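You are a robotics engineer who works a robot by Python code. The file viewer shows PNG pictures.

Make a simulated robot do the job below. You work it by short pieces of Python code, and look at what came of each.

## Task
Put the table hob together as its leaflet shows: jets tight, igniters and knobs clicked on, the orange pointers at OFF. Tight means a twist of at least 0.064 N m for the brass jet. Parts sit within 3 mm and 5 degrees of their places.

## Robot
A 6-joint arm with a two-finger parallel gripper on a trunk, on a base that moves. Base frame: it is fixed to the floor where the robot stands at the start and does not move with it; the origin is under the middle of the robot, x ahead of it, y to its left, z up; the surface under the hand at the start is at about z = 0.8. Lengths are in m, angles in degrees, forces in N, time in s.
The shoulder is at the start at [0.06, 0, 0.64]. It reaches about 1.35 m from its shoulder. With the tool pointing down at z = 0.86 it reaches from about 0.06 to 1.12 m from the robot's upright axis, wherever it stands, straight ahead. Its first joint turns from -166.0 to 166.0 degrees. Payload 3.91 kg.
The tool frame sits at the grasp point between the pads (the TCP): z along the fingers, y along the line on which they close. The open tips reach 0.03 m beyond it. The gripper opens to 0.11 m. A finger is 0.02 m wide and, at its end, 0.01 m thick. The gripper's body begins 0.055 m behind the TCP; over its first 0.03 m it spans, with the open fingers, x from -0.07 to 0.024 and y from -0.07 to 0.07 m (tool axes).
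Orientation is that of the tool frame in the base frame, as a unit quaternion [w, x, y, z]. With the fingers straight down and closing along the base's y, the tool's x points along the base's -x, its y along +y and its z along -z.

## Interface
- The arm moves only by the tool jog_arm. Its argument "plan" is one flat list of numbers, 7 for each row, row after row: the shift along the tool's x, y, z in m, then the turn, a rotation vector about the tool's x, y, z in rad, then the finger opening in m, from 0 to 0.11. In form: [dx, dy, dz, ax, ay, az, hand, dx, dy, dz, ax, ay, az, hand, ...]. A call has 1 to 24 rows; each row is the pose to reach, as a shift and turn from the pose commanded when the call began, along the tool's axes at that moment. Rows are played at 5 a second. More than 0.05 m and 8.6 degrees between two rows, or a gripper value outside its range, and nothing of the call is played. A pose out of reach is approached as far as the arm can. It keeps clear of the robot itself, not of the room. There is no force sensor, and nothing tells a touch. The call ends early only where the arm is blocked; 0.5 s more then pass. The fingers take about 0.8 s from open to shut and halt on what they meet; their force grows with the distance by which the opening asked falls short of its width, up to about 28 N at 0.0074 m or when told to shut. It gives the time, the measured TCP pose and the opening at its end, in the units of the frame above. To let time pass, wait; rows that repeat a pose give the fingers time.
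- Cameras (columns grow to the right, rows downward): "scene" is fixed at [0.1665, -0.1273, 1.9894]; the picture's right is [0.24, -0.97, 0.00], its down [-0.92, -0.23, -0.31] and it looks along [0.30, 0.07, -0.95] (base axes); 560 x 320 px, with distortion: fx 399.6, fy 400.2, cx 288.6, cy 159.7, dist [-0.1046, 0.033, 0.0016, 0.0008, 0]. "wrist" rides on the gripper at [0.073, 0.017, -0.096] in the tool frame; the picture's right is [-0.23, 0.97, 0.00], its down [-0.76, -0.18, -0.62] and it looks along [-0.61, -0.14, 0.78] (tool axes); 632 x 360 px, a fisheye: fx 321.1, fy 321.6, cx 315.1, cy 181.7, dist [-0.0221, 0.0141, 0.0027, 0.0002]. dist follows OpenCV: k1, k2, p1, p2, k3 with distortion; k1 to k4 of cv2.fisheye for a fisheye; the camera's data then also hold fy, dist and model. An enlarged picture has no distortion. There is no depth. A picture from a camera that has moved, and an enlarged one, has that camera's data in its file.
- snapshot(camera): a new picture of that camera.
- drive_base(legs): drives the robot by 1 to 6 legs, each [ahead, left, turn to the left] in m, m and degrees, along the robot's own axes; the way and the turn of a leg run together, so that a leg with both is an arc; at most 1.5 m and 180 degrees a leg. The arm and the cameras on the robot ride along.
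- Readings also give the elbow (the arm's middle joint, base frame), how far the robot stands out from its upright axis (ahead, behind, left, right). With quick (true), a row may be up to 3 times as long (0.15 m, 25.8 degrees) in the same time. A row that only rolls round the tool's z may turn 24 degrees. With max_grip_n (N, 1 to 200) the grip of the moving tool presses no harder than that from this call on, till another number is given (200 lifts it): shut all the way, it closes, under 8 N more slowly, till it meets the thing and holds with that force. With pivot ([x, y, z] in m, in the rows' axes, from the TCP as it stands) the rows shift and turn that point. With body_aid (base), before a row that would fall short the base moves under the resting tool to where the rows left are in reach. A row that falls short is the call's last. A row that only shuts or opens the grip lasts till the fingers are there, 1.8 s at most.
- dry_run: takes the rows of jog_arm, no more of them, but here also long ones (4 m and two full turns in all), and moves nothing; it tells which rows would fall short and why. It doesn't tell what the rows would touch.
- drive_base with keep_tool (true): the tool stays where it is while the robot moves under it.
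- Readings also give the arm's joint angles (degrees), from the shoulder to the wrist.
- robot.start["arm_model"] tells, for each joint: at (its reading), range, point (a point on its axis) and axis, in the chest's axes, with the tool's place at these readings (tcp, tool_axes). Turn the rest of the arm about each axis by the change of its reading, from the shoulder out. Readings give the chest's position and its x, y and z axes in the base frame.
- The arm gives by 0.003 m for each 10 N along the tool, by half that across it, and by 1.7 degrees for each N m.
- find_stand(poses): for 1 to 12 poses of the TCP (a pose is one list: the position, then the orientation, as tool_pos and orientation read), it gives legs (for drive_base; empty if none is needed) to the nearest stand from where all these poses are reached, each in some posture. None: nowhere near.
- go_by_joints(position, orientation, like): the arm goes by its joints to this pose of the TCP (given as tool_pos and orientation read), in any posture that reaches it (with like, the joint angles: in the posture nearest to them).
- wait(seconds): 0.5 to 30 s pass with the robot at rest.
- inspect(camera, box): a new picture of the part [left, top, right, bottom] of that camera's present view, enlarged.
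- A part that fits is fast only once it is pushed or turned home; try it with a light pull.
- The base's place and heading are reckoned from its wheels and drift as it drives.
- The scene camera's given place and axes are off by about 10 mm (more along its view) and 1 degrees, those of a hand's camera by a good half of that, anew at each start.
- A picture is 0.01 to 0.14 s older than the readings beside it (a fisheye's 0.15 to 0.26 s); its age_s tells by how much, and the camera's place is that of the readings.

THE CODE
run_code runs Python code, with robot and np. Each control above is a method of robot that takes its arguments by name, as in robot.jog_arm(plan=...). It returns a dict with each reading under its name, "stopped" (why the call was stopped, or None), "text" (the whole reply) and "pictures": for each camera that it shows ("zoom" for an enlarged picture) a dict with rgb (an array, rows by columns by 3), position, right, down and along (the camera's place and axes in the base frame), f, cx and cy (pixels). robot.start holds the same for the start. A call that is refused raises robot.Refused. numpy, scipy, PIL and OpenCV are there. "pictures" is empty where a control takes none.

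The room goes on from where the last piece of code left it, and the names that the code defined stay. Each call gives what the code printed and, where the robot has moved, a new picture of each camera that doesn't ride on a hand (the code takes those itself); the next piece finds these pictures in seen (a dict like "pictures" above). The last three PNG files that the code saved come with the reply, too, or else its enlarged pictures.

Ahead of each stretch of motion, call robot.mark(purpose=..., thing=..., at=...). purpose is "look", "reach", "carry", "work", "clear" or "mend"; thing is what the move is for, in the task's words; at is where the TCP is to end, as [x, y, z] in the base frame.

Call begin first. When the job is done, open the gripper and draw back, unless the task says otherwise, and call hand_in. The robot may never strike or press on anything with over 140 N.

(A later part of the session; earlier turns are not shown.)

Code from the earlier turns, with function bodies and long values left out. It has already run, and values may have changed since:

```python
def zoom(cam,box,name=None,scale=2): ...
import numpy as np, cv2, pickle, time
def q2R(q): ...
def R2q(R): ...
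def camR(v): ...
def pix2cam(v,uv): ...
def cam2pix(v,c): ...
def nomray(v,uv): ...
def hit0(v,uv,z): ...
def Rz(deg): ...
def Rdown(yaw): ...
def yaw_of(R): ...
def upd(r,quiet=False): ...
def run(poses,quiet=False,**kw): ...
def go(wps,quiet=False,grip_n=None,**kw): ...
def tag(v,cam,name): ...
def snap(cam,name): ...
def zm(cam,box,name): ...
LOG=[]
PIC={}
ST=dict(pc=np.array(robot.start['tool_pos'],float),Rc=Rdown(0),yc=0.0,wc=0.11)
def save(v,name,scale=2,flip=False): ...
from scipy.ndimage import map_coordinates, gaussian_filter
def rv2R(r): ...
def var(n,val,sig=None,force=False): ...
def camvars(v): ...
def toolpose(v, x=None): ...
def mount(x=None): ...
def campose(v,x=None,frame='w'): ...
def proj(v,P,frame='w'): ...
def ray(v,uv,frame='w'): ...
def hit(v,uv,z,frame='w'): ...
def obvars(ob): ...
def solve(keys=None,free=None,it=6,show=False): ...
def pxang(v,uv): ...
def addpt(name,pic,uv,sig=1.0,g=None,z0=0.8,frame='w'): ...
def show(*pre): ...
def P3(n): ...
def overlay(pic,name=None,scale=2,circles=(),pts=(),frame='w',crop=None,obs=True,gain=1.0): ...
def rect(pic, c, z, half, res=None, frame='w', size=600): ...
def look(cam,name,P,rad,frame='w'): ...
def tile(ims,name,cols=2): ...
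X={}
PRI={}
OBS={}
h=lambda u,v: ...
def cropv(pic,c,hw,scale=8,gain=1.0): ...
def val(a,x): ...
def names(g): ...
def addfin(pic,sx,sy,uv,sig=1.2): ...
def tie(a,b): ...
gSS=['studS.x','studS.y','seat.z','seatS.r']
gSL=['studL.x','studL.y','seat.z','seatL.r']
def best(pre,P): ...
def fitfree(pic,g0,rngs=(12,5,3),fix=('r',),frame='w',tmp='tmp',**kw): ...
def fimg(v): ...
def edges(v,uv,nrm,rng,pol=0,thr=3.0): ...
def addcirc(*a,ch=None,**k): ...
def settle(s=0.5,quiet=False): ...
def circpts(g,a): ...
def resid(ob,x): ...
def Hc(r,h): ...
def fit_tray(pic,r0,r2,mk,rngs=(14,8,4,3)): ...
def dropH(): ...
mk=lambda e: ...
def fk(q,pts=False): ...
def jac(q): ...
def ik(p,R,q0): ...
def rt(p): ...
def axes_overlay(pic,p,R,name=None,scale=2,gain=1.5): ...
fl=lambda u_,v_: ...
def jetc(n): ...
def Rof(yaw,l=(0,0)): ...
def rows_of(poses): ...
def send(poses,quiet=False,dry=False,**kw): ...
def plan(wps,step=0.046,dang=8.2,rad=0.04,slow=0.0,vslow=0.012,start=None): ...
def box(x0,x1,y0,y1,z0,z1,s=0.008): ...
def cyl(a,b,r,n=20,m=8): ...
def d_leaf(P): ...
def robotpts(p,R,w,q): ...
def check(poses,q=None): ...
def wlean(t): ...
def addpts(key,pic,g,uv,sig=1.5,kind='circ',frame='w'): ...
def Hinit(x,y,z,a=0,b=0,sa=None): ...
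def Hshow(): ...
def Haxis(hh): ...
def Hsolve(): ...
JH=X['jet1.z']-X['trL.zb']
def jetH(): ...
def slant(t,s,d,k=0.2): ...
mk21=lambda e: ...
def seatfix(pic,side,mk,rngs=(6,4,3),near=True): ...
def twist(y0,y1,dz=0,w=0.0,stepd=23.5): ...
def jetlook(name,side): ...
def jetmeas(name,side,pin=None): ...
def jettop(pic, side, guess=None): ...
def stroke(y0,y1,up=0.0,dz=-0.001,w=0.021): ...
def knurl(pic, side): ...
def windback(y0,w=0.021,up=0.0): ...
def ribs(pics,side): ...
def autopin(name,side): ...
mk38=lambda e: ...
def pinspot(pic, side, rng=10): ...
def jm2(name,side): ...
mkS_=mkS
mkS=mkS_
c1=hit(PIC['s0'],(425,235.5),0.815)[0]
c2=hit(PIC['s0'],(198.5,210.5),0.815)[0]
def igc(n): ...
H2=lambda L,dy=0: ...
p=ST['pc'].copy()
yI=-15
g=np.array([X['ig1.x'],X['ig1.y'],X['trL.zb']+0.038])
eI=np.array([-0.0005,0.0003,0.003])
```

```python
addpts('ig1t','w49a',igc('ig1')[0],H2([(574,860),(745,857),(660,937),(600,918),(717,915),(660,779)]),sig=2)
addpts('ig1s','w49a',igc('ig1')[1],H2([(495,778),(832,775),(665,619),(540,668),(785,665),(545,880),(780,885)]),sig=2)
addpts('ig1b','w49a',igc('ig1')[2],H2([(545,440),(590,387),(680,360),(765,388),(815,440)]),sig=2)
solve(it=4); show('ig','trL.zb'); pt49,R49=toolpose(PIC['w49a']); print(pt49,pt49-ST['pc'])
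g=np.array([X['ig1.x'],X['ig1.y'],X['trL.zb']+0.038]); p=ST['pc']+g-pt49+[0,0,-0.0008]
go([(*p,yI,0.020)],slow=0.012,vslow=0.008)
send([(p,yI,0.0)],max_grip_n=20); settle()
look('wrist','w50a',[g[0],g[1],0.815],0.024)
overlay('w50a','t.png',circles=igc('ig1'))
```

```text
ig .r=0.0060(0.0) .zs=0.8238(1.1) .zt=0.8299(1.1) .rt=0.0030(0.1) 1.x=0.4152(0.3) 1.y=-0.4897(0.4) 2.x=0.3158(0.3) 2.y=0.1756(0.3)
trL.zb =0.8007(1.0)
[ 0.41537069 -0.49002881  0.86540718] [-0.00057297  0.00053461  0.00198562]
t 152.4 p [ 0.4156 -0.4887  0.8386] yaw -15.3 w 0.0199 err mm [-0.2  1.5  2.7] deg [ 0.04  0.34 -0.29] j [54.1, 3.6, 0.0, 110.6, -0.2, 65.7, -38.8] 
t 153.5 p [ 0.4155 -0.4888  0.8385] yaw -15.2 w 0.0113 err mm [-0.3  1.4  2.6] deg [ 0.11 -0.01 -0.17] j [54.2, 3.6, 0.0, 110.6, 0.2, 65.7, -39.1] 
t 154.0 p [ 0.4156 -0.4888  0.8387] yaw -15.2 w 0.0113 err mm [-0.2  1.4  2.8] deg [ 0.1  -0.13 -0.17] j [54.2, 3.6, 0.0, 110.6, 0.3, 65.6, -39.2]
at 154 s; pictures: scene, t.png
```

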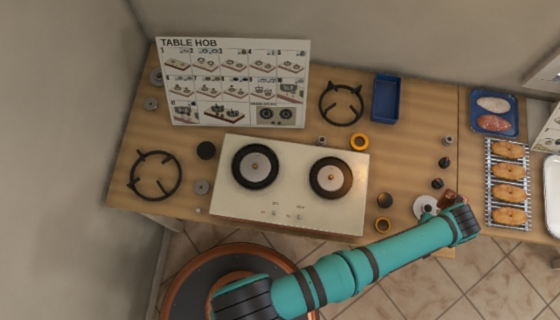

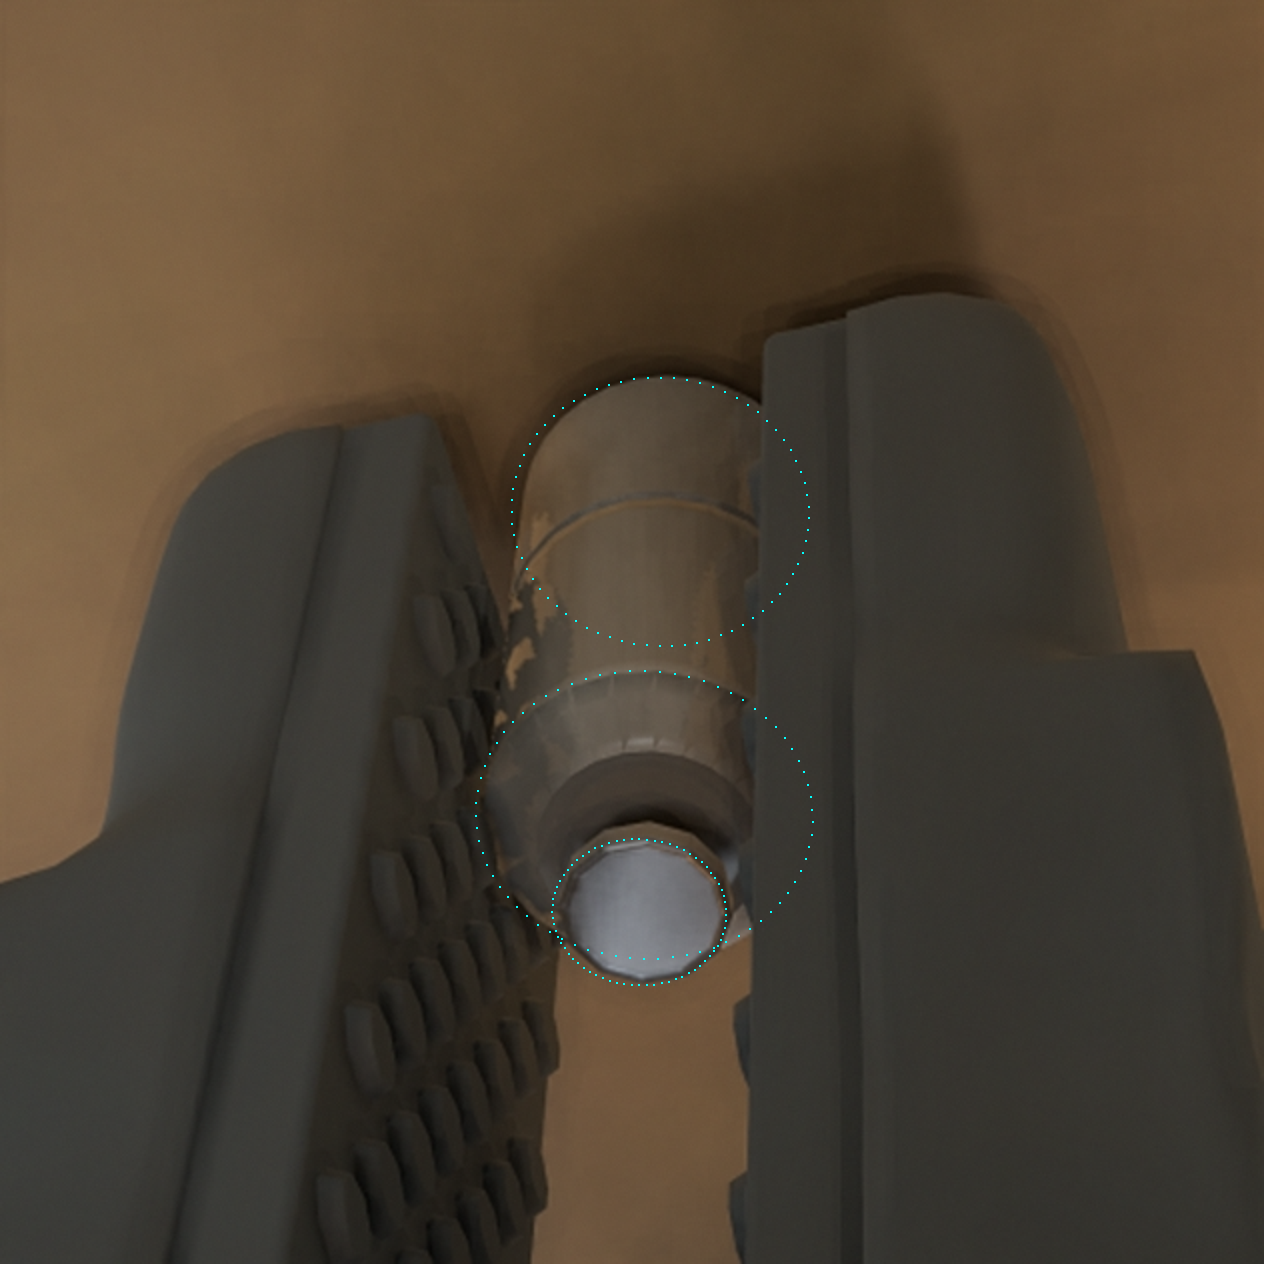

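```python
IH=X['ig.zt']-X['trL.zb']; IS=X['ig.zs']-X['trL.zb']; IR=X['ig.r']
def igH(): return [Hc(X['ig.rt'],-IH),Hc(IR,-IS),Hc(IR,0)]
pt50,R50=toolpose(PIC['w50a']); e=(np.array([X['ig1.x'],X['ig1.y'],X['trL.zb']])-pt50)@R50; print(e*1e3)
dropH(); Hinit(*e,sa=1.0); PRI['H.z']=(e[2],0.0006); PRI['H.x']=(e[0],0.0008)
addpts('Ha','w50a',igH()[0],H2([(559,912),(733,908),(645,984),(585,962),(705,962),(645,837)]),sig=2,frame='t')
addpts('Hb','w50a',igH()[1],H2([(485,812),(540,705),(650,668),(740,692),(520,895),(740,935)]),sig=2,frame='t')
addpts('Hc','w50a',igH()[2],H2([(535,450),(580,398),(665,375),(750,397)]),sig=2,frame='t')
Hsolve(); dropH(); IREL=Haxis(0)
tgt=P3('pinS'); tP=tgt-Rdown(yI)@IREL; eS=np.array([-0.0008,-0.0015,0.003]); p=ST['pc']
robot.mark(purpose='carry',thing='first igniter',at=list(tP-[0,0,0.009]))
go([(p[0],p[1],0.945,yI,0),(*(slant(tP,1,0.03)-eS),yI,0),(*(slant(tP,1,0.006)-eS),yI,0)],rad=[0.06,0.02],slow=0.012,vslow=0.005); settle()
look('wrist','w51a',[X['studS.x']+0.005,X['studS.y'],0.868],0.05); look('wrist','w51b',tgt+[0,0,0.008],0.024)
overlay('w51a','t.png',circles=[gSS,['studS.x','studS.y',X['seat.z']+JH+0.0007,0.0007]]); 
im=overlay('w51b',circles=igH(),frame='t'); im.save('t2.png')
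```

```text
[-0.17396844 -0.33112776 37.75288332]
H [-0.18  0.07 37.92] +- [0.24 0.16 0.48] tilt [-0.   0.2] +- [0.3 0.3]
t 157.0 p [ 0.5251 -0.1714  0.9227] yaw -15.2 w 0.0113 err mm [-1.1  0.9  5.2] deg [ 0.11 -0.01 -0.17] j [20.4, -8.8, 0.0, 114.6, 0.0, 74.1, -5.3] 
t 157.5 p [ 0.5254 -0.1713  0.9226] yaw -15.2 w 0.0113 err mm [-0.8  1.   5.1] deg [ 0.11 -0.01 -0.17] j [20.3, -8.8, 0.0, 114.6, 0.0, 74.1, -5.2]
at 157 s; pictures: scene, t.png, t2.png
```

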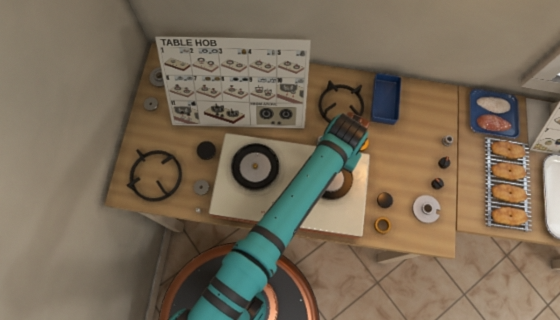

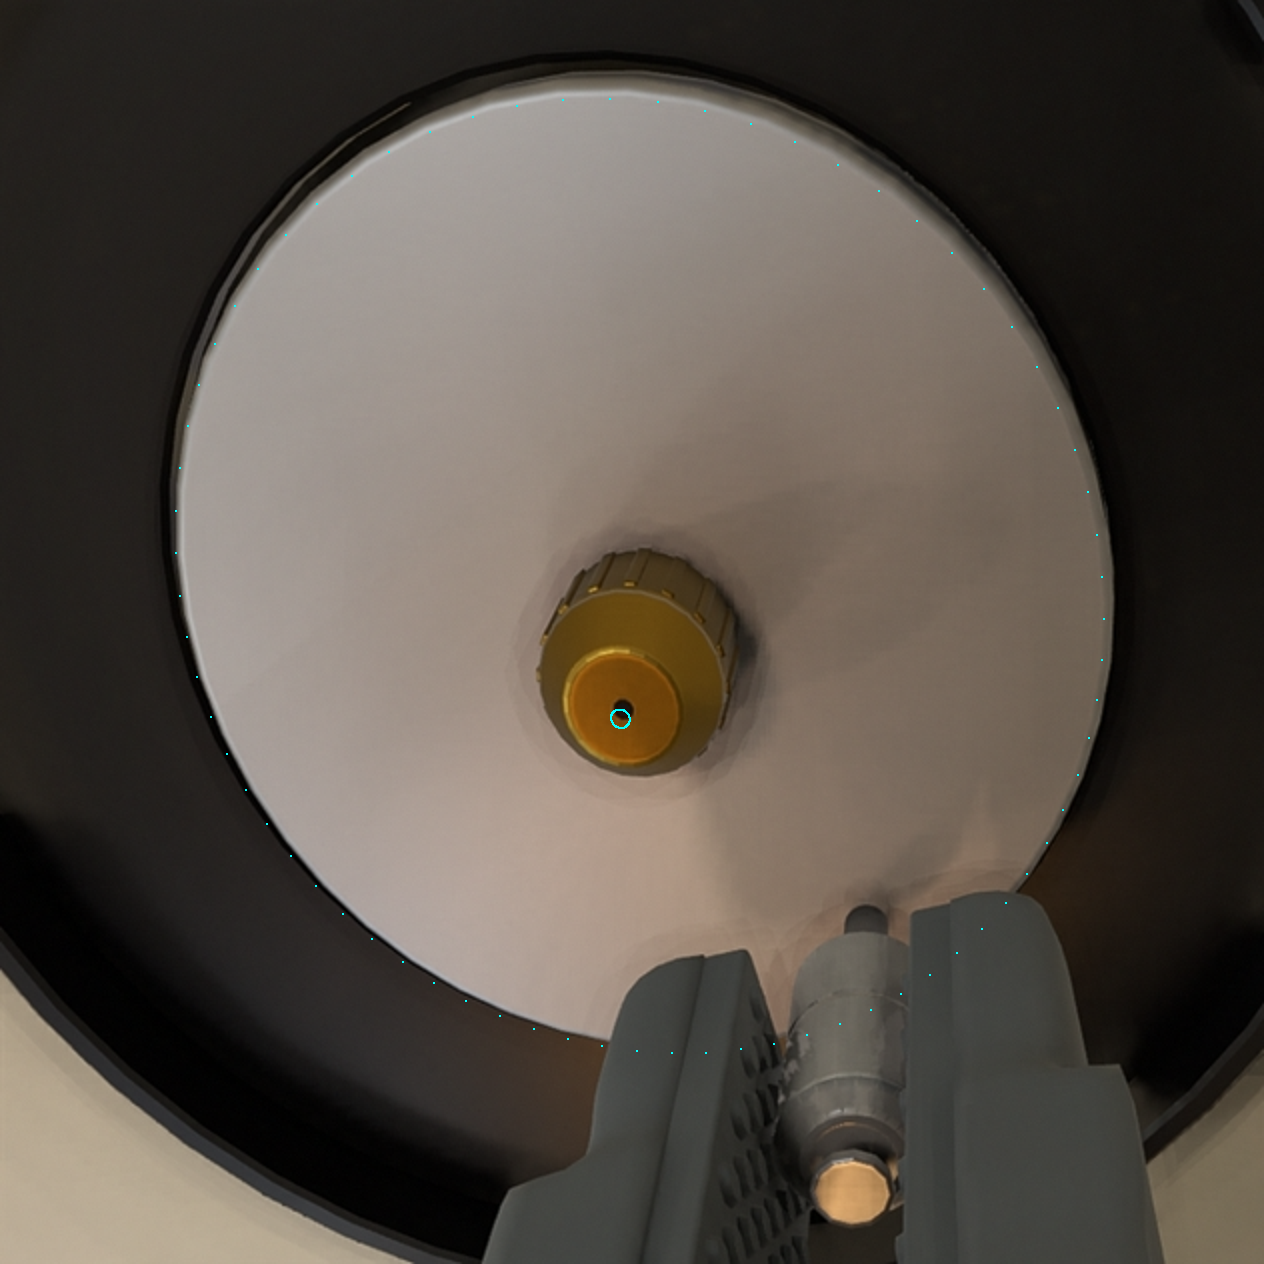

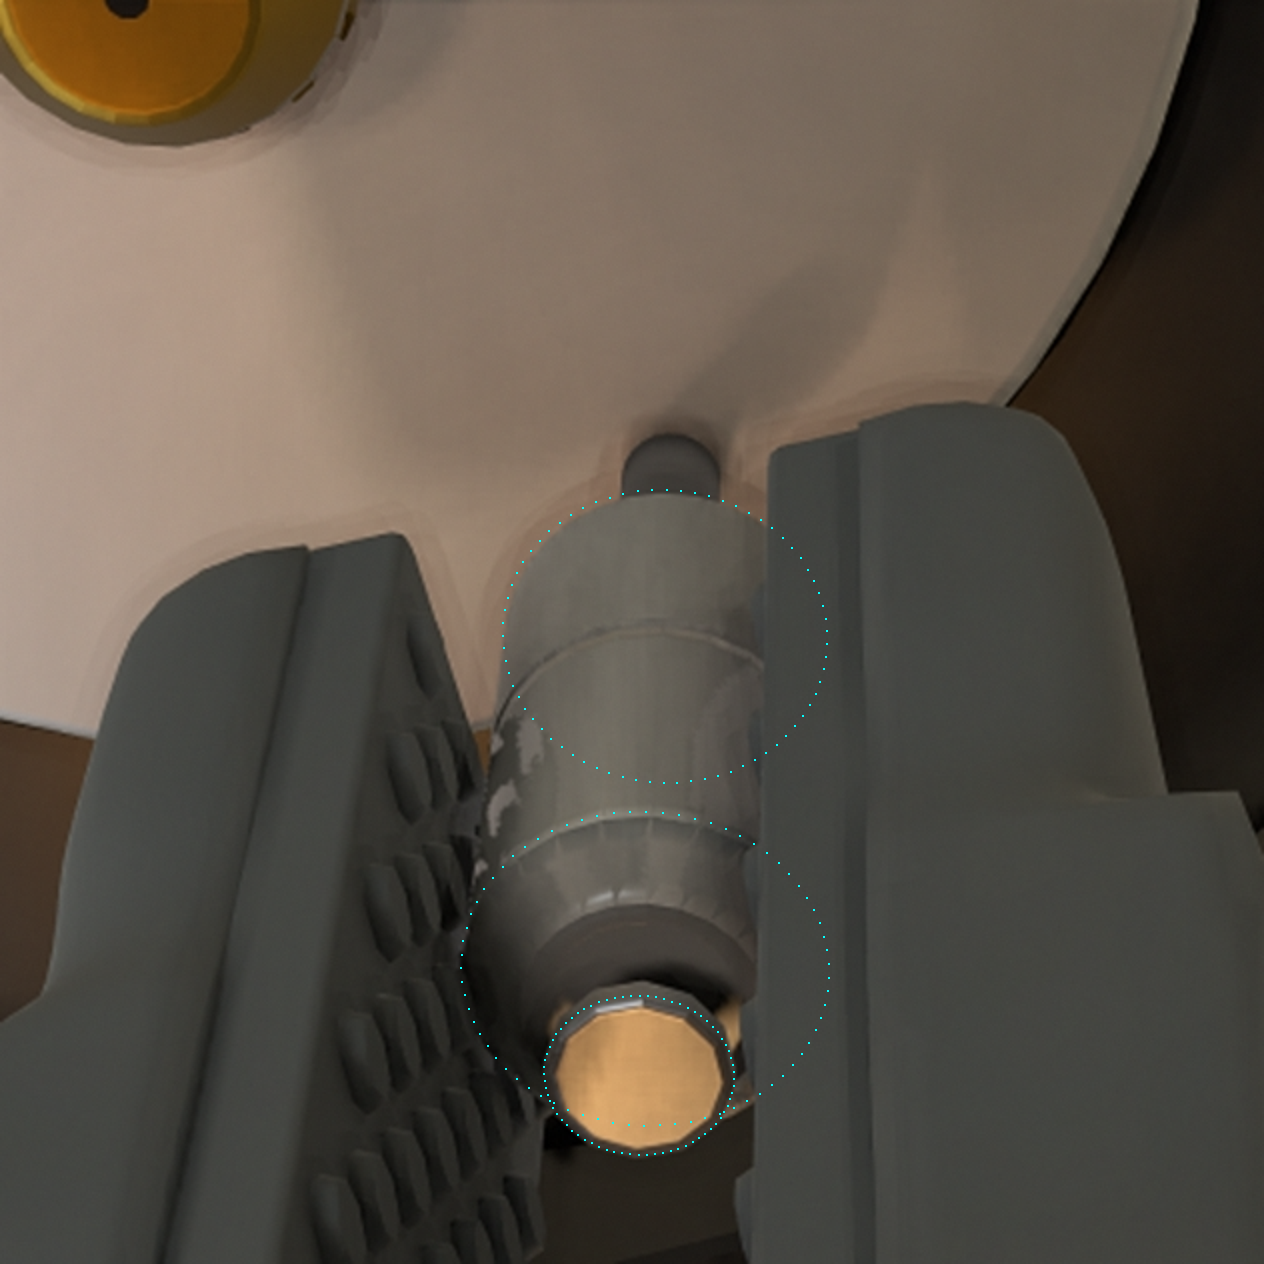

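```python
var('jetz',X['seat.z']+JH+0.0007,0.0005); var('pin.r',0.002,0.0001)
def local(it=6):
    s=len(LOG); solve(keys=[k for k,o in OBS.items() if o['v']['stop']==s and o['v']['cam']=='wrist' and o['frame']=='w' and not k.startswith('H')],free=lambda n:n.startswith('st%d_'%s),it=it)
def orifice(pic,side,hw=14):
    v=PIC[pic]; u=proj(v,[X['stud%s.x'%side],X['stud%s.y'%side],X['jetz']])[0]; x,y=int(u[0]),int(u[1]); r=gaussian_filter(v['rgb'][...,0].astype(float),0.8)[y-hw:y+hw+1,x-hw:x+hw+1]
    m=r<0.5*(r.min()+np.median(r)); n,lab=cv2.connectedComponents(m.astype(np.uint8)); k=lab[np.unravel_index(np.argmin(r),r.shape)]; yy,xx=np.nonzero(lab==k); uv=(x-hw+xx.mean(),y-hw+yy.mean())
    addpt('jettop'+side,pic,uv,sig=0.7,g=['stud%s.x'%side,'stud%s.y'%side,'jetz']); return uv
def fingermask(pic,m=12):
    # pixels not hidden by the fingers or what lies between them
    v=PIC[pic]; w=v['w']; P=np.concatenate([box(-0.011,0.011,-w/2-0.011,w/2+0.011,0.008,0.031,0.01),box(-0.012,0.012,-w/2-0.018,w/2+0.018,-0.05,0.008,0.01)])
    M=np.zeros(v['rgb'].shape[:2],np.uint8); cv2.fillConvexPoly(M,cv2.convexHull(proj(v,P,'t').astype(np.float32)).astype(np.int32),1)
    u=proj(v,box(-0.024,0.024,-0.057,0.057,-0.06,-0.054,0.01),'t'); cv2.fillConvexPoly(M,cv2.convexHull(np.clip(u,-5000,5000).astype(np.float32)).astype(np.int32),1)
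    M=cv2.dilate(M,np.ones((m,m),np.uint8)); H_,W_=M.shape
    return lambda e:M[np.clip(e[:,1].astype(int),0,H_-1),np.clip(e[:,0].astype(int),0,W_-1)]==0
def fixstop(pic,side,jet=True,rngs=(6,4,3),extra=None):
    g=gSL if side=='L' else gSS; m0=fingermask(pic); mk=m0 if extra is None else (lambda e:m0(e)&extra(e))
    if jet: orifice(pic,side); local()
    for rng in rngs:
        addcirc('seat'+side,pic,g,rng,pol=-1,arc=('far',100),mask=mk,n=120); addcirc('seat2'+side,pic,g,min(rng,3),pol=-1,arc=('near',75),sig=1.5,mask=mk); local()
    return toolpose(PIC[pic])
addpts('pinSb','w51b',['pinS.x','pinS.y','seat.z','pin.r'],H2([(622,478),(635,447),(670,433),(705,445),(720,478)]),sig=2)
pt51,R51=fixstop('w51a','S'); solve(it=3); pt51,R51=toolpose(PIC['w51a']); tgt=P3('pinS')
print(pt51,pt51-ST['pc'],'pin top in tool',((tgt-pt51)@R51*1e3).round(2),IREL*1e3); show('pin','jetz','seat')
tile([overlay('w51a',scale=1),overlay('w51b',scale=1)],'t.png')
```

```text
[ 0.52599155 -0.17252609  0.92145512] [-0.00017719 -0.00024082  0.00390583] pin top in tool [-1.15 -0.36 44.95] [-0.18084568  0.06841765 37.92102879]
pin S.x=0.5271(0.2) S.y=-0.1731(0.2) S.z=0.8765(0.6) L.x=0.5096(0.2) L.y=0.0461(0.2) .r=0.0020(0.1)
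jetz =0.8841(0.5)
seat .z=0.8674(0.5) S.r=0.0376(0.1) L.r=0.0436(0.1) .zt=0.8667(0.0)
at 157 s; pictures: t.png
```

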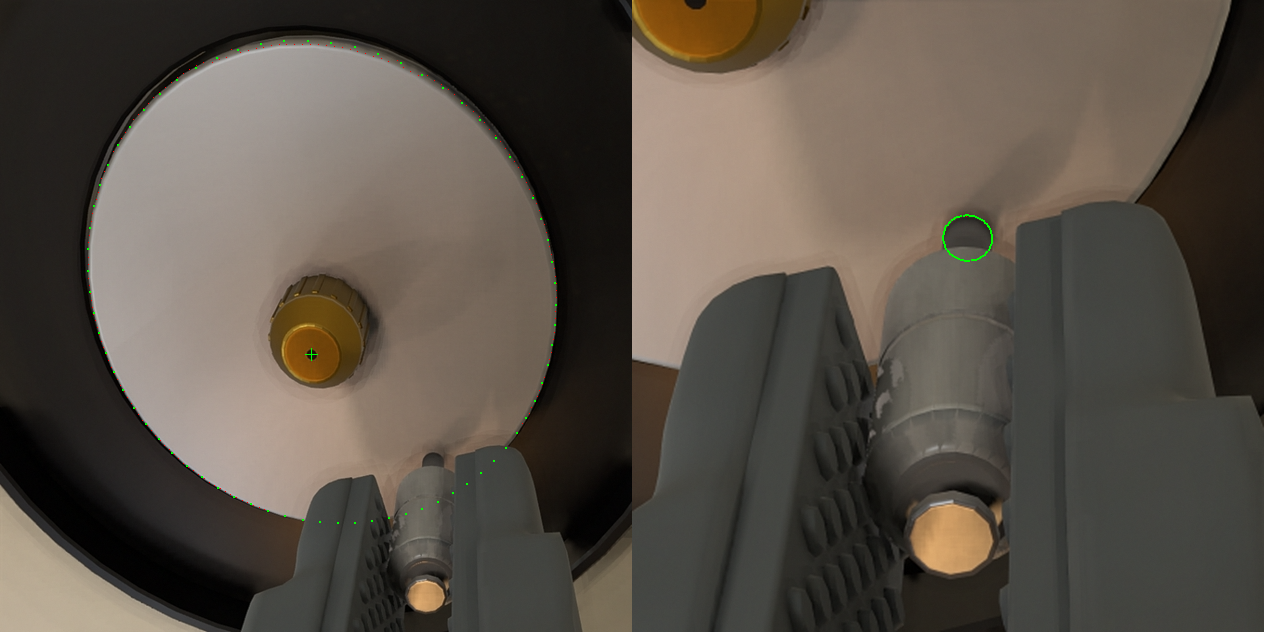

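```python
d=R51@np.array([-0.001,-0.0005,0]); d[2]=0; p=ST['pc'].copy()
send([(p+0.7*d+[0,0,-0.002],yI,0),(p+d+[0,0,-0.0045],yI,0),(p+d+[0,0,-0.007],yI,0),(p+d+[0,0,-0.0095],yI,0),(p+d+[0,0,-0.012],yI,0)],quiet=True,max_grip_n=28); settle()
def iglook(name,side):
    look('wrist',name+'a',[X['stud%s.x'%side]+0.005,X['stud%s.y'%side],0.868],0.05 if side=='S' else 0.055); t=np.array([X['pin%s.x'%side],X['pin%s.y'%side],X['pinS.z']]); look('wrist',name+'b',t+[0,0,0.004],0.024)
    pt,R=fixstop(name+'a',side); print(name,pt.round(4),((pt-ST['pc'])*1e3).round(1),'pin top in tool',((t-pt)@R*1e3).round(2),'base above seat if unslipped %.1f'%(((pt+R@IREL)[2]-X['seat.z'])*1e3))
    tile([overlay(name+'a',scale=1),overlay(name+'b',scale=1,circles=igH(),frame='t')],name+'.png'); return pt,R
pt52,R52=iglook('w52','S')
```

```text
t 159.5 p [ 0.527  -0.1719  0.9085] yaw -15.2 w 0.0113 err mm [-0.   1.1  3. ] deg [ 0.11 -0.01 -0.17] j [20.3, -8.5, 0.0, 115.7, 0.0, 72.6, -5.2] 
w52 [ 0.5272 -0.1728  0.9079] [0.2 0.2 2.3] pin top in tool [ 1.000e-02 -2.900e-01  3.135e+01] base above seat if unslipped 2.5
at 159 s; pictures: scene, w52.png
```

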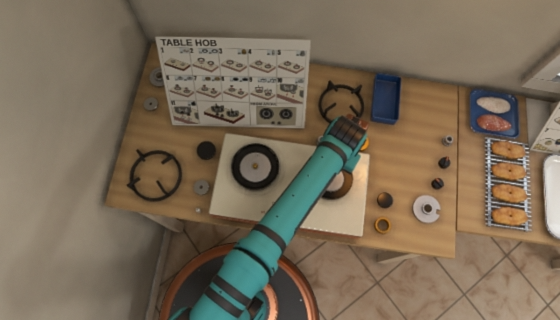

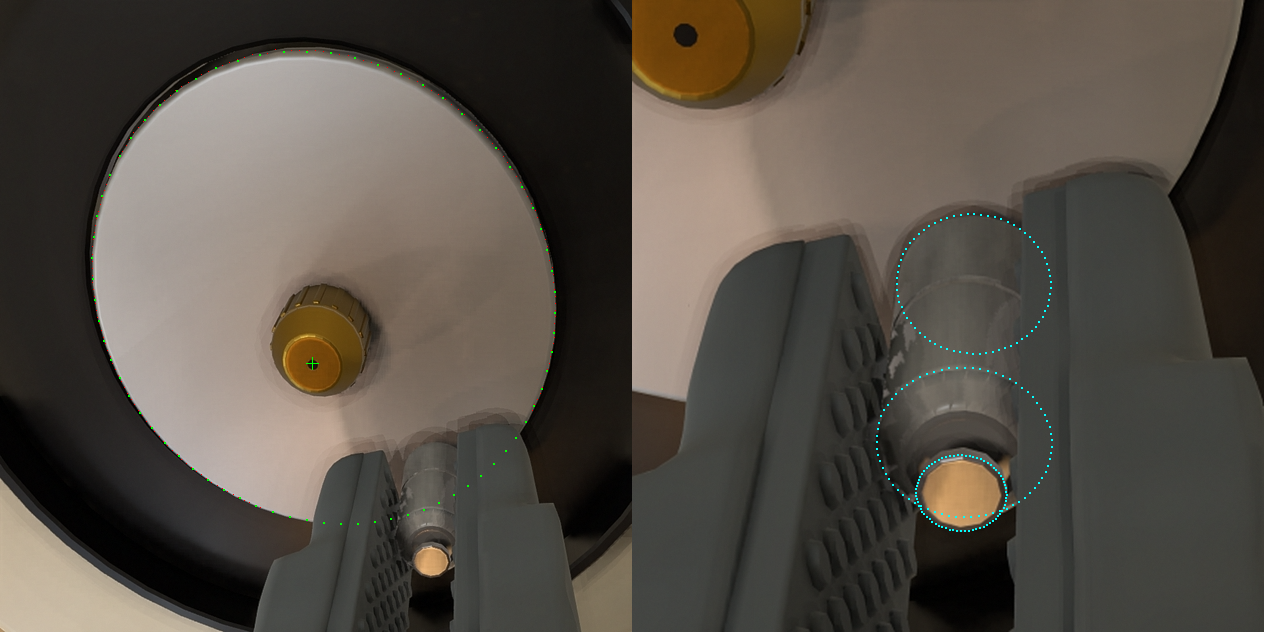

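```python
robot.mark(purpose='work',thing='first igniter',at=[0.527,-0.173,0.9053])
p=ST['pc'].copy()
send([(p+[0,0,-0.0035],yI,0),(p+[0,0,-0.007],yI,0),(p+[0,0,-0.010],yI,0)]); settle()
pt53,R53=iglook('w53','S')
```

```text
t 160.4 p [ 0.5258 -0.1726  0.9047] yaw -15.2 w 0.0113 err mm [-1.2  0.4  9.2] deg [-0.27 -0.31 -0.17] j [20.4, -8.5, 0.0, 116.1, 0.0, 71.9, -5.3] 
t 160.9 p [ 0.5258 -0.1725  0.9043] yaw -15.2 w 0.0112 err mm [-1.2  0.5  8.8] deg [-0.16 -0.33 -0.17] j [20.4, -8.5, 0.0, 116.1, 0.0, 71.9, -5.3] 
w53 [ 0.5266 -0.1733  0.9044] [-0.4 -0.2  8.9] pin top in tool [-0.18  0.25 27.9 ] base above seat if unslipped -0.9
at 161 s; pictures: scene, w53.png
```

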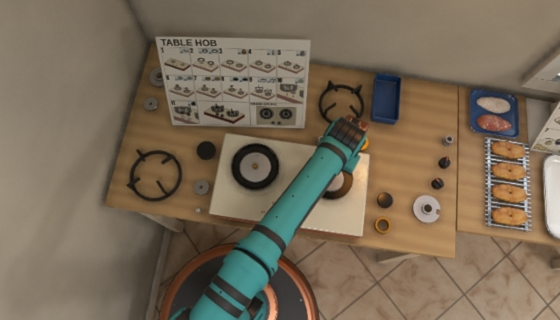

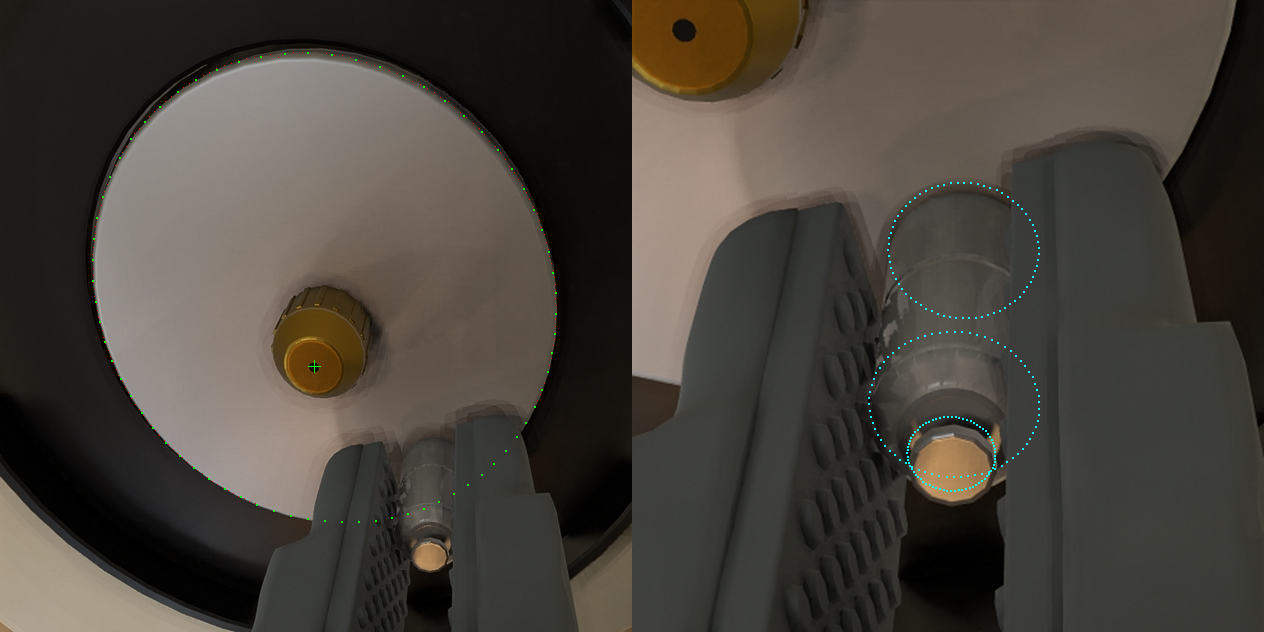

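```python
p=ST['pc'].copy()
send([(p+[0,0,0.003],yI,0),(p+[0,0,0.006],yI,0)],quiet=True)
send([(p+[0,0,0.007],yI,0),(p+[0,0,0.010],yI,0),(p+[0,0,0.013],yI,0)],max_grip_n=2); settle()
pt54,R54=iglook('w54','S')
def igw(side,dz=0): return [['pin%s.x'%side,'pin%s.y'%side,X['seat.z']+hh+dz,r] for hh,r in ((IH,0.003),(IS,IR),(0,IR))]
overlay('w54b','t.png',circles=igw('S'))
```

```text
t 162.7 p [ 0.5261 -0.1712  0.9103] yaw -15.2 w 0.0116 err mm [-0.9  1.8  1.8] deg [-0.33  0.16 -0.17] j [20.1, -8.5, 0.0, 115.6, -0.4, 72.8, -4.8] 
t 163.2 p [ 0.5262 -0.1712  0.9105] yaw -15.2 w 0.0116 err mm [-0.8  1.8  2. ] deg [-0.33  0.16 -0.17] j [20.0, -8.5, 0.0, 115.5, -0.4, 72.8, -4.8] 
w54 [ 0.5272 -0.1722  0.9099] [0.2 0.9 1.4] pin top in tool [-0.13 -0.76 33.41] base above seat if unslipped 4.6
at 163 s; pictures: scene, w54.png, t.png
```

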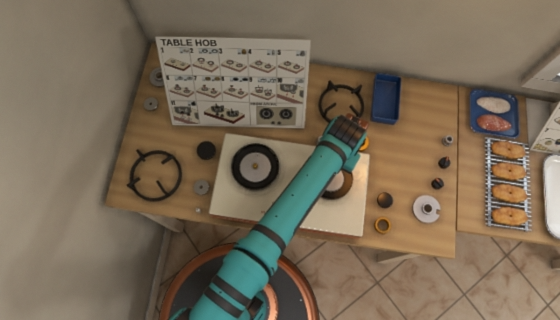

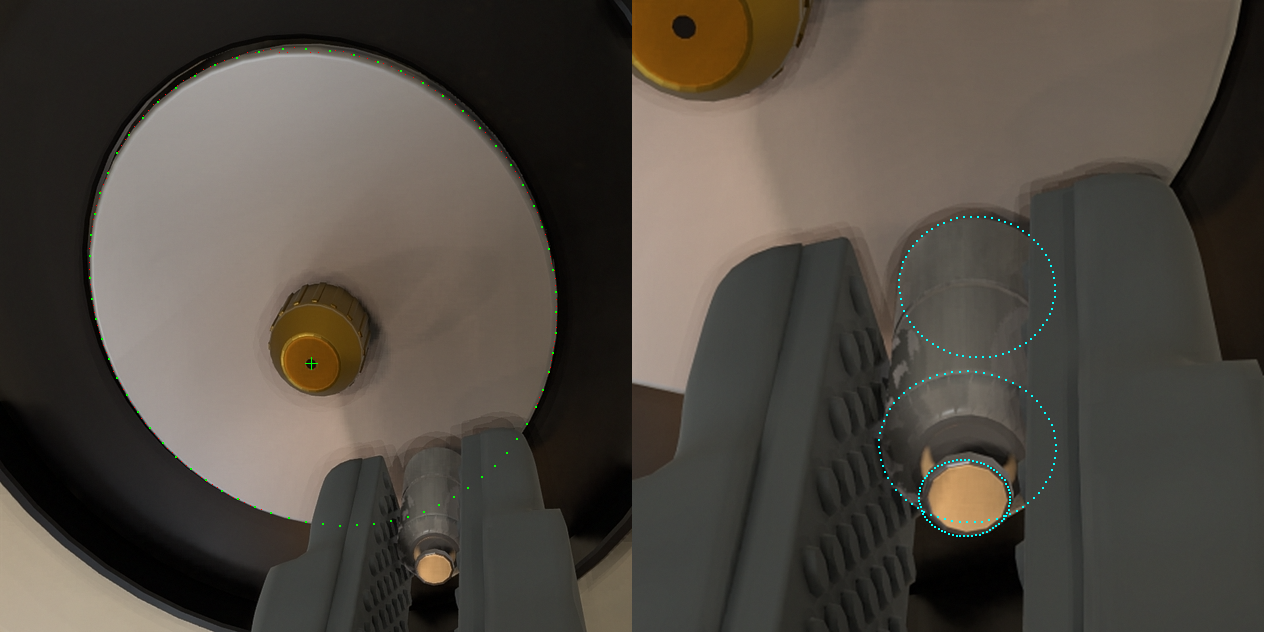

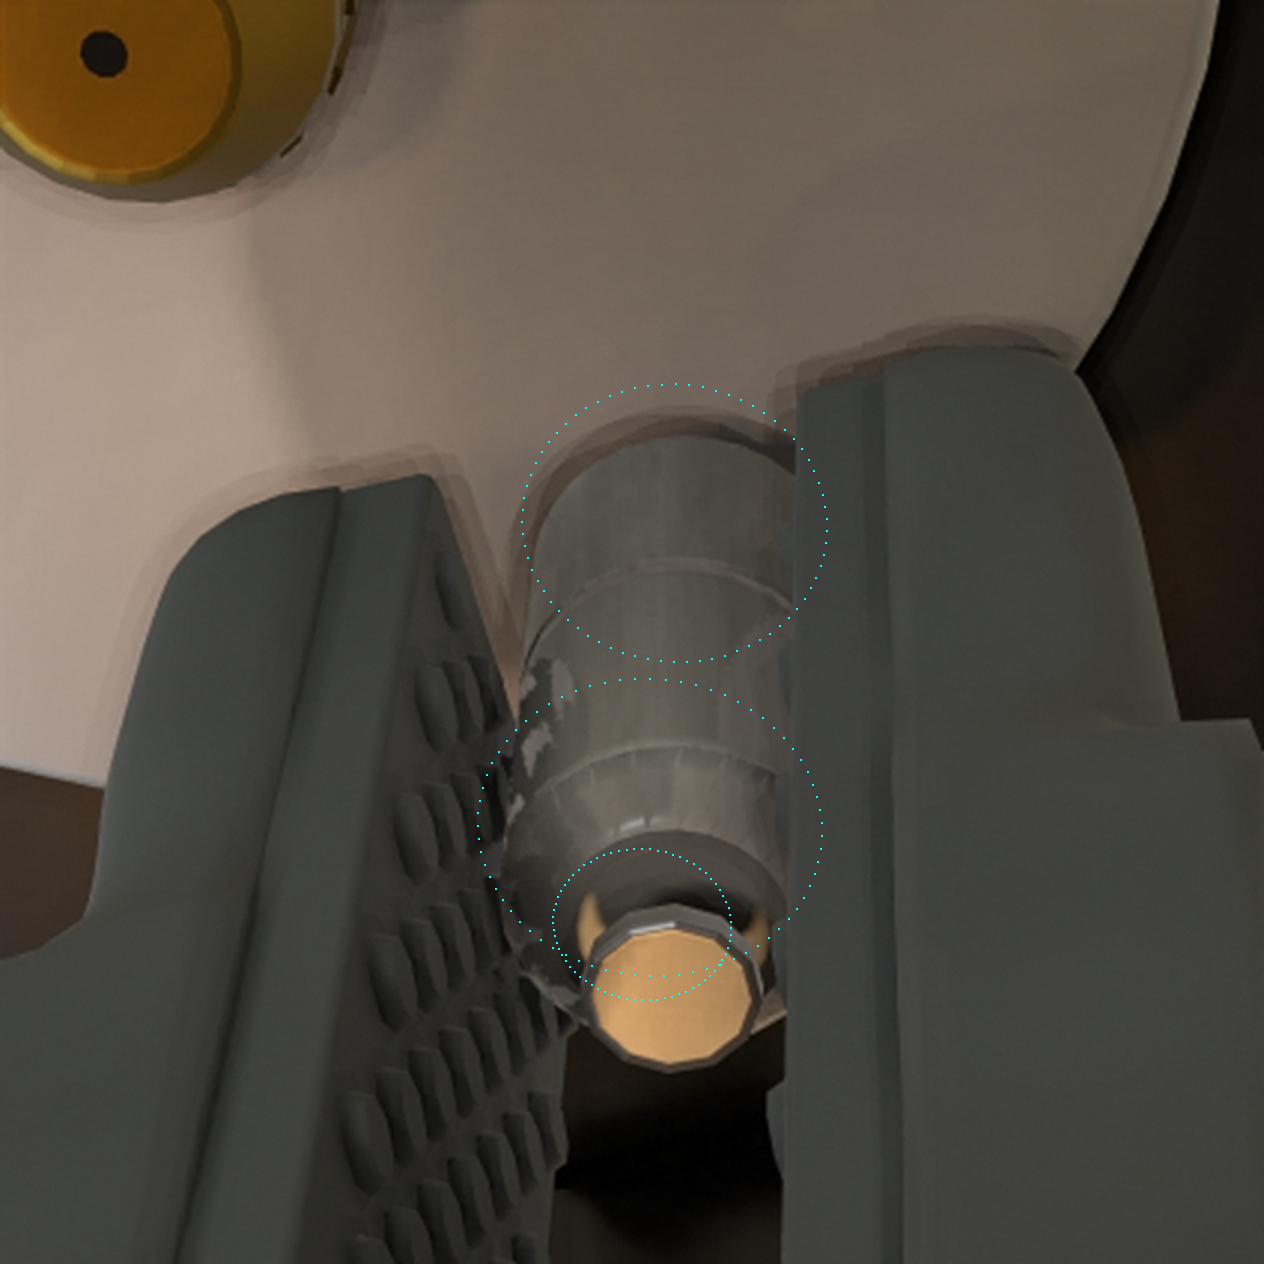

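```python
robot.mark(purpose='mend',thing='first igniter',at=[0.527,-0.173,0.917])
p=ST['pc'].copy()
send([(p,yI,0),(p+[0,0,0.004],yI,0),(p+[0,0,0.008],yI,0)],max_grip_n=200,quiet=True); settle()
pt55,R55=iglook('w55','S')
```

```text
t 164.8 p [ 0.5264 -0.1728  0.9193] yaw -15.1 w 0.0111 err mm [-0.6  0.2  2.8] deg [ 0.14  0.21 -0.06] j [20.2, -8.5, 0.0, 114.6, 0.1, 74.1, -5.1] 
w55 [ 0.5279 -0.1721  0.9184] [0.9 0.9 1.9] pin top in tool [ 0.27 -1.28 41.9 ] base above seat if unslipped 13.1
at 165 s; pictures: scene, w55.png
```

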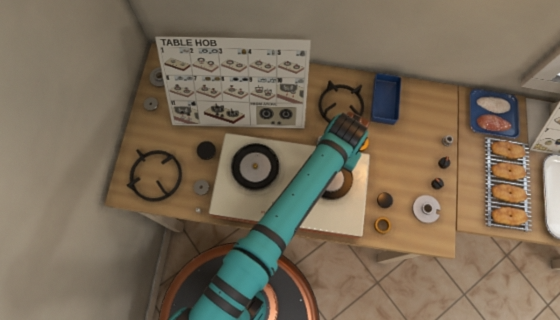

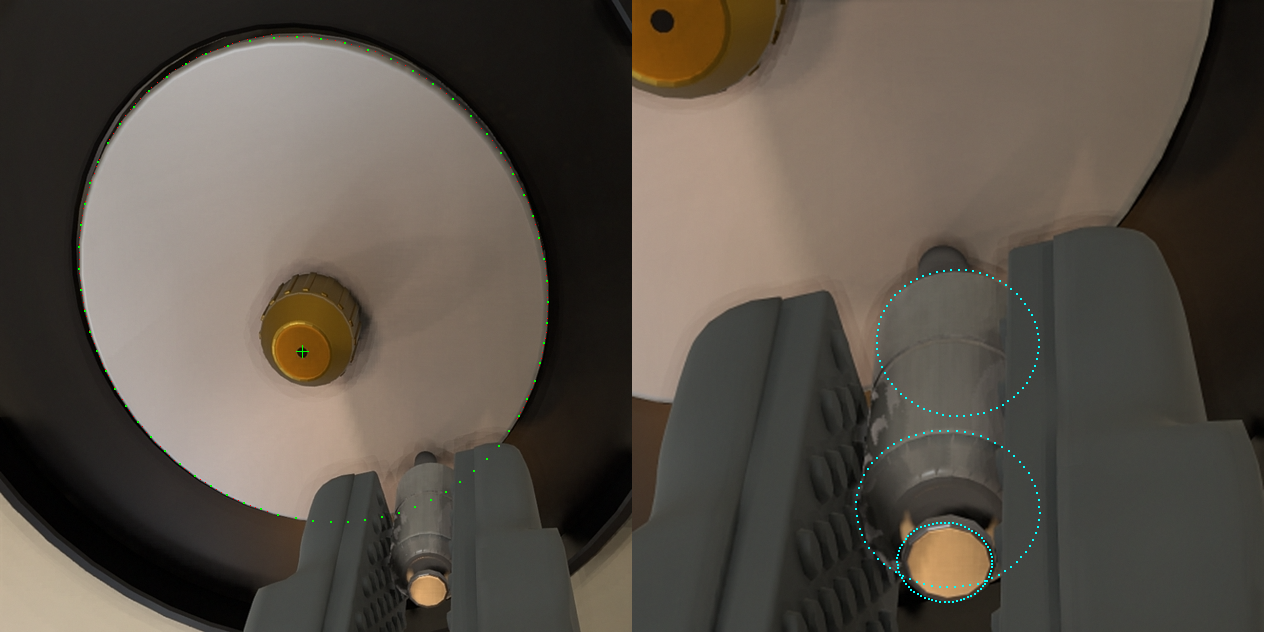

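```python
er,et=rt(ST['pc']); d=-0.0014*et; p=ST['pc'].copy()
send([(p+0.8*d+[0,0,-0.002],yI,0),(p+d+[0,0,-0.004],yI,0),(p+d+[0,0,-0.0065],yI,0),(p+d+[0,0,-0.009],yI,0),(p+d+[0,0,-0.0115],yI,0)]); 
if ST['p'][2]<0.9105:
    robot.mark(purpose='work',thing='first igniter',at=[0.527,-0.173,0.9045])
    p=ST['pc'].copy()
    send([(np.r_[p[:2],z],yI,0) for z in (0.901,0.897,0.893,0.890)])
settle(); pt56,R56=iglook('w56','S'); overlay('w56b','t.png',circles=igw('S'))
```

```text
t 166.3 p [ 0.5269 -0.1717  0.9073] yaw -15.1 w 0.0111 err mm [0.4 2.6 2.3] deg [ 0.14  0.21 -0.06] j [20.3, -8.3, 0.0, 115.6, 0.0, 72.9, -5.2] 
t 167.6 p [ 0.5264 -0.1735  0.9038] yaw -15.3 w 0.0113 err mm [-0.1  0.8 13.8] deg [ 0.24  0.08 -0.29] j [20.4, -8.1, 0.0, 116.1, 0.1, 72.1, -5.4] 
t 168.1 p [ 0.5264 -0.1735  0.9035] yaw -15.3 w 0.0108 err mm [-0.1  0.8 13.5] deg [ 0.24  0.08 -0.29] j [20.4, -8.1, 0.0, 116.1, 0.1, 72.1, -5.4] 
w56 [ 0.527  -0.1734  0.9018] [ 0.5  1.  11.8] pin top in tool [-0.11  0.25 25.33] base above seat if unslipped -3.5
at 168 s; pictures: scene, w56.png, t.png
```

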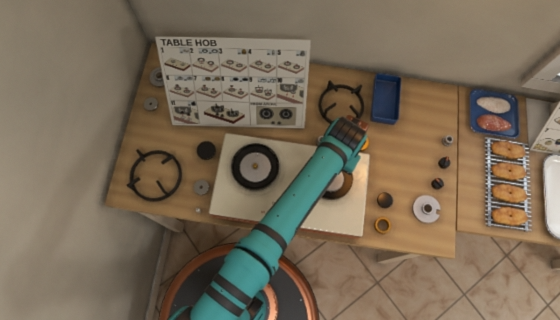

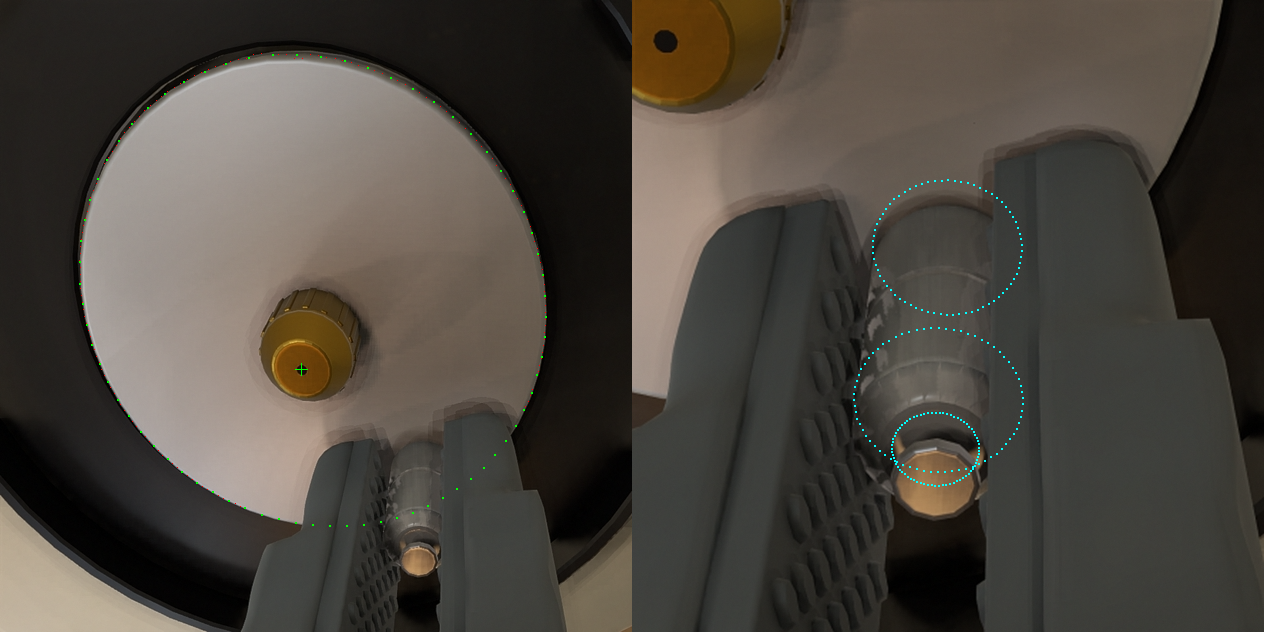

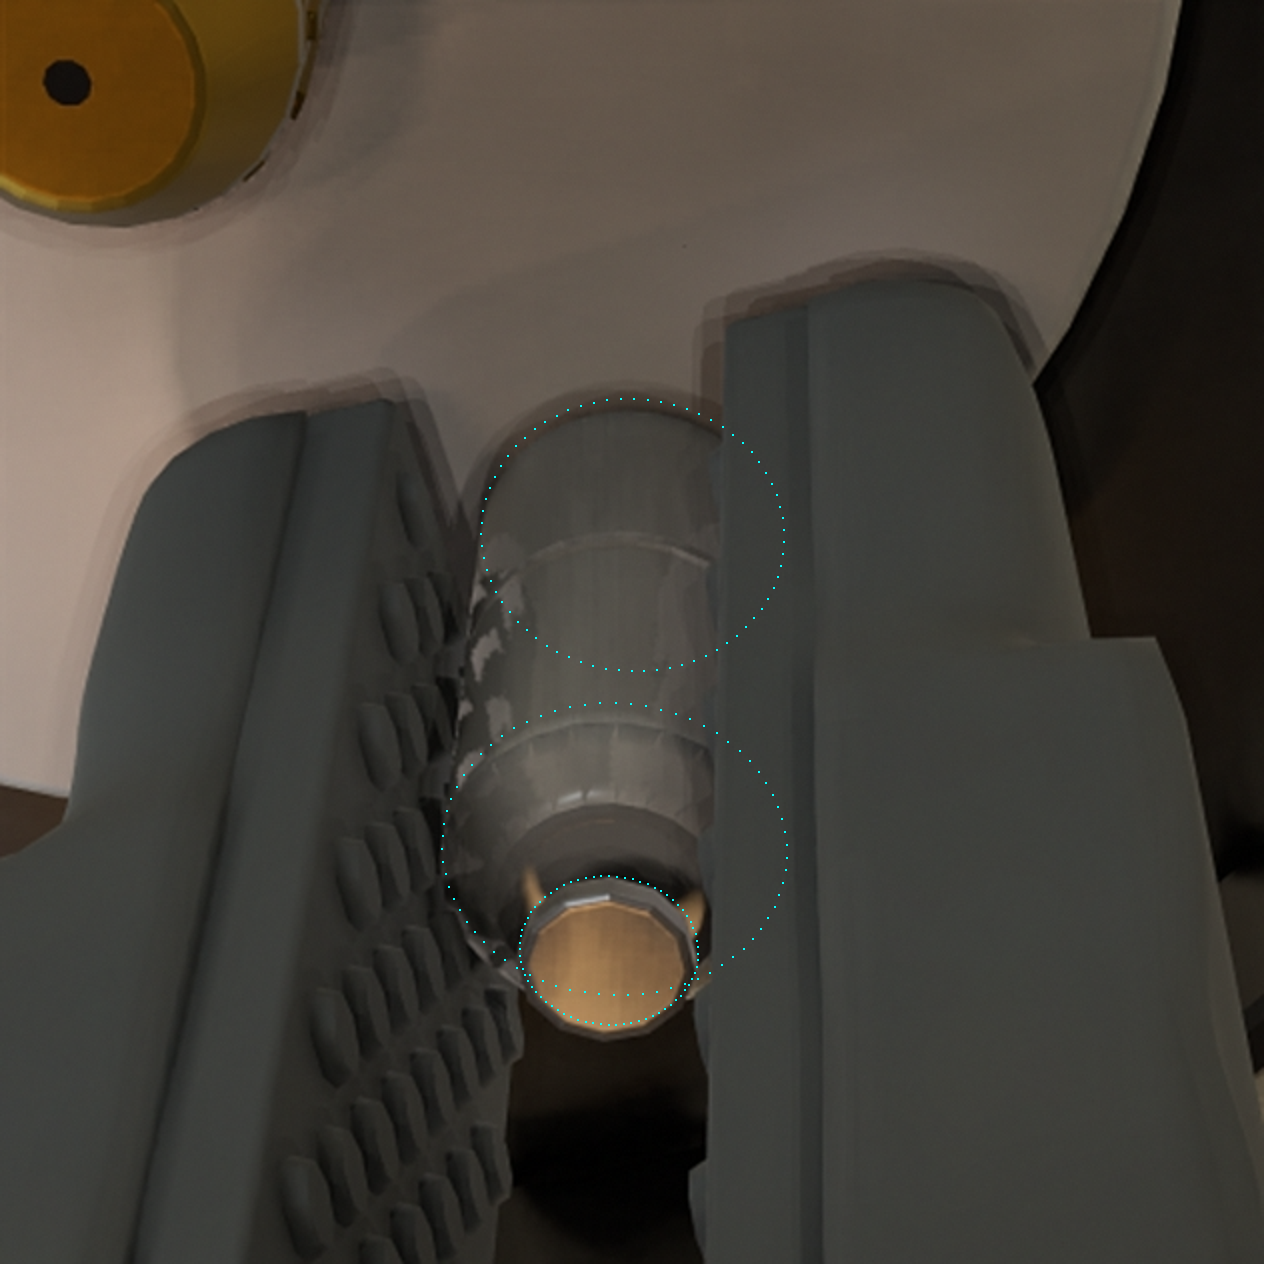

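```python
tile([overlay('w53b',scale=2,circles=igw('S'),gain=1.4).crop((350,300,900,1100)),overlay('w56b',scale=2,circles=igw('S'),gain=1.4).crop((350,300,900,1100))],'t.png')
def igtop(pic,side):
    v=PIC[pic]; I=v['rgb'].astype(float); m=gaussian_filter(I[...,0]-I[...,2],1.5)>38
    n,lab=cv2.connectedComponents(cv2.morphologyEx(m.astype(np.uint8),cv2.MORPH_OPEN,np.ones((15,15),np.uint8)))
    u=proj(v,[X['pin%s.x'%side],X['pin%s.y'%side],X['seat.z']+IH+0.002])[0]; k=lab[int(u[1]),int(u[0])]; yy,xx=np.nonzero(lab==k); uv=(xx.mean(),yy.mean())
    o,d=ray(v,uv); d=d[0]; c=np.array([X['pin%s.x'%side],X['pin%s.y'%side]]); t=((c-o[:2])@d[:2])/(d[:2]@d[:2]); P=o+t*d
    return np.round(uv,1),len(xx),'base above seat %.2f mm, side miss %.2f'%((P[2]-IH-X['seat.z'])*1e3,np.linalg.norm(P[:2]-c)*1e3)
for k in ['w52b','w53b','w54b','w56b']: print(k,igtop(k,'S'))
```

```text
w52b (array([329.4, 493.2]), 4166, 'base above seat 2.65 mm, side miss 0.42')
w53b (array([320.2, 468.9]), 3895, 'base above seat 0.76 mm, side miss 0.11')
w54b (array([335.3, 497.9]), 4228, 'base above seat 4.17 mm, side miss 1.13')
w56b (array([302.8, 483.3]), 3802, 'base above seat 0.93 mm, side miss 0.06')
at 168 s; pictures: t.png
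```

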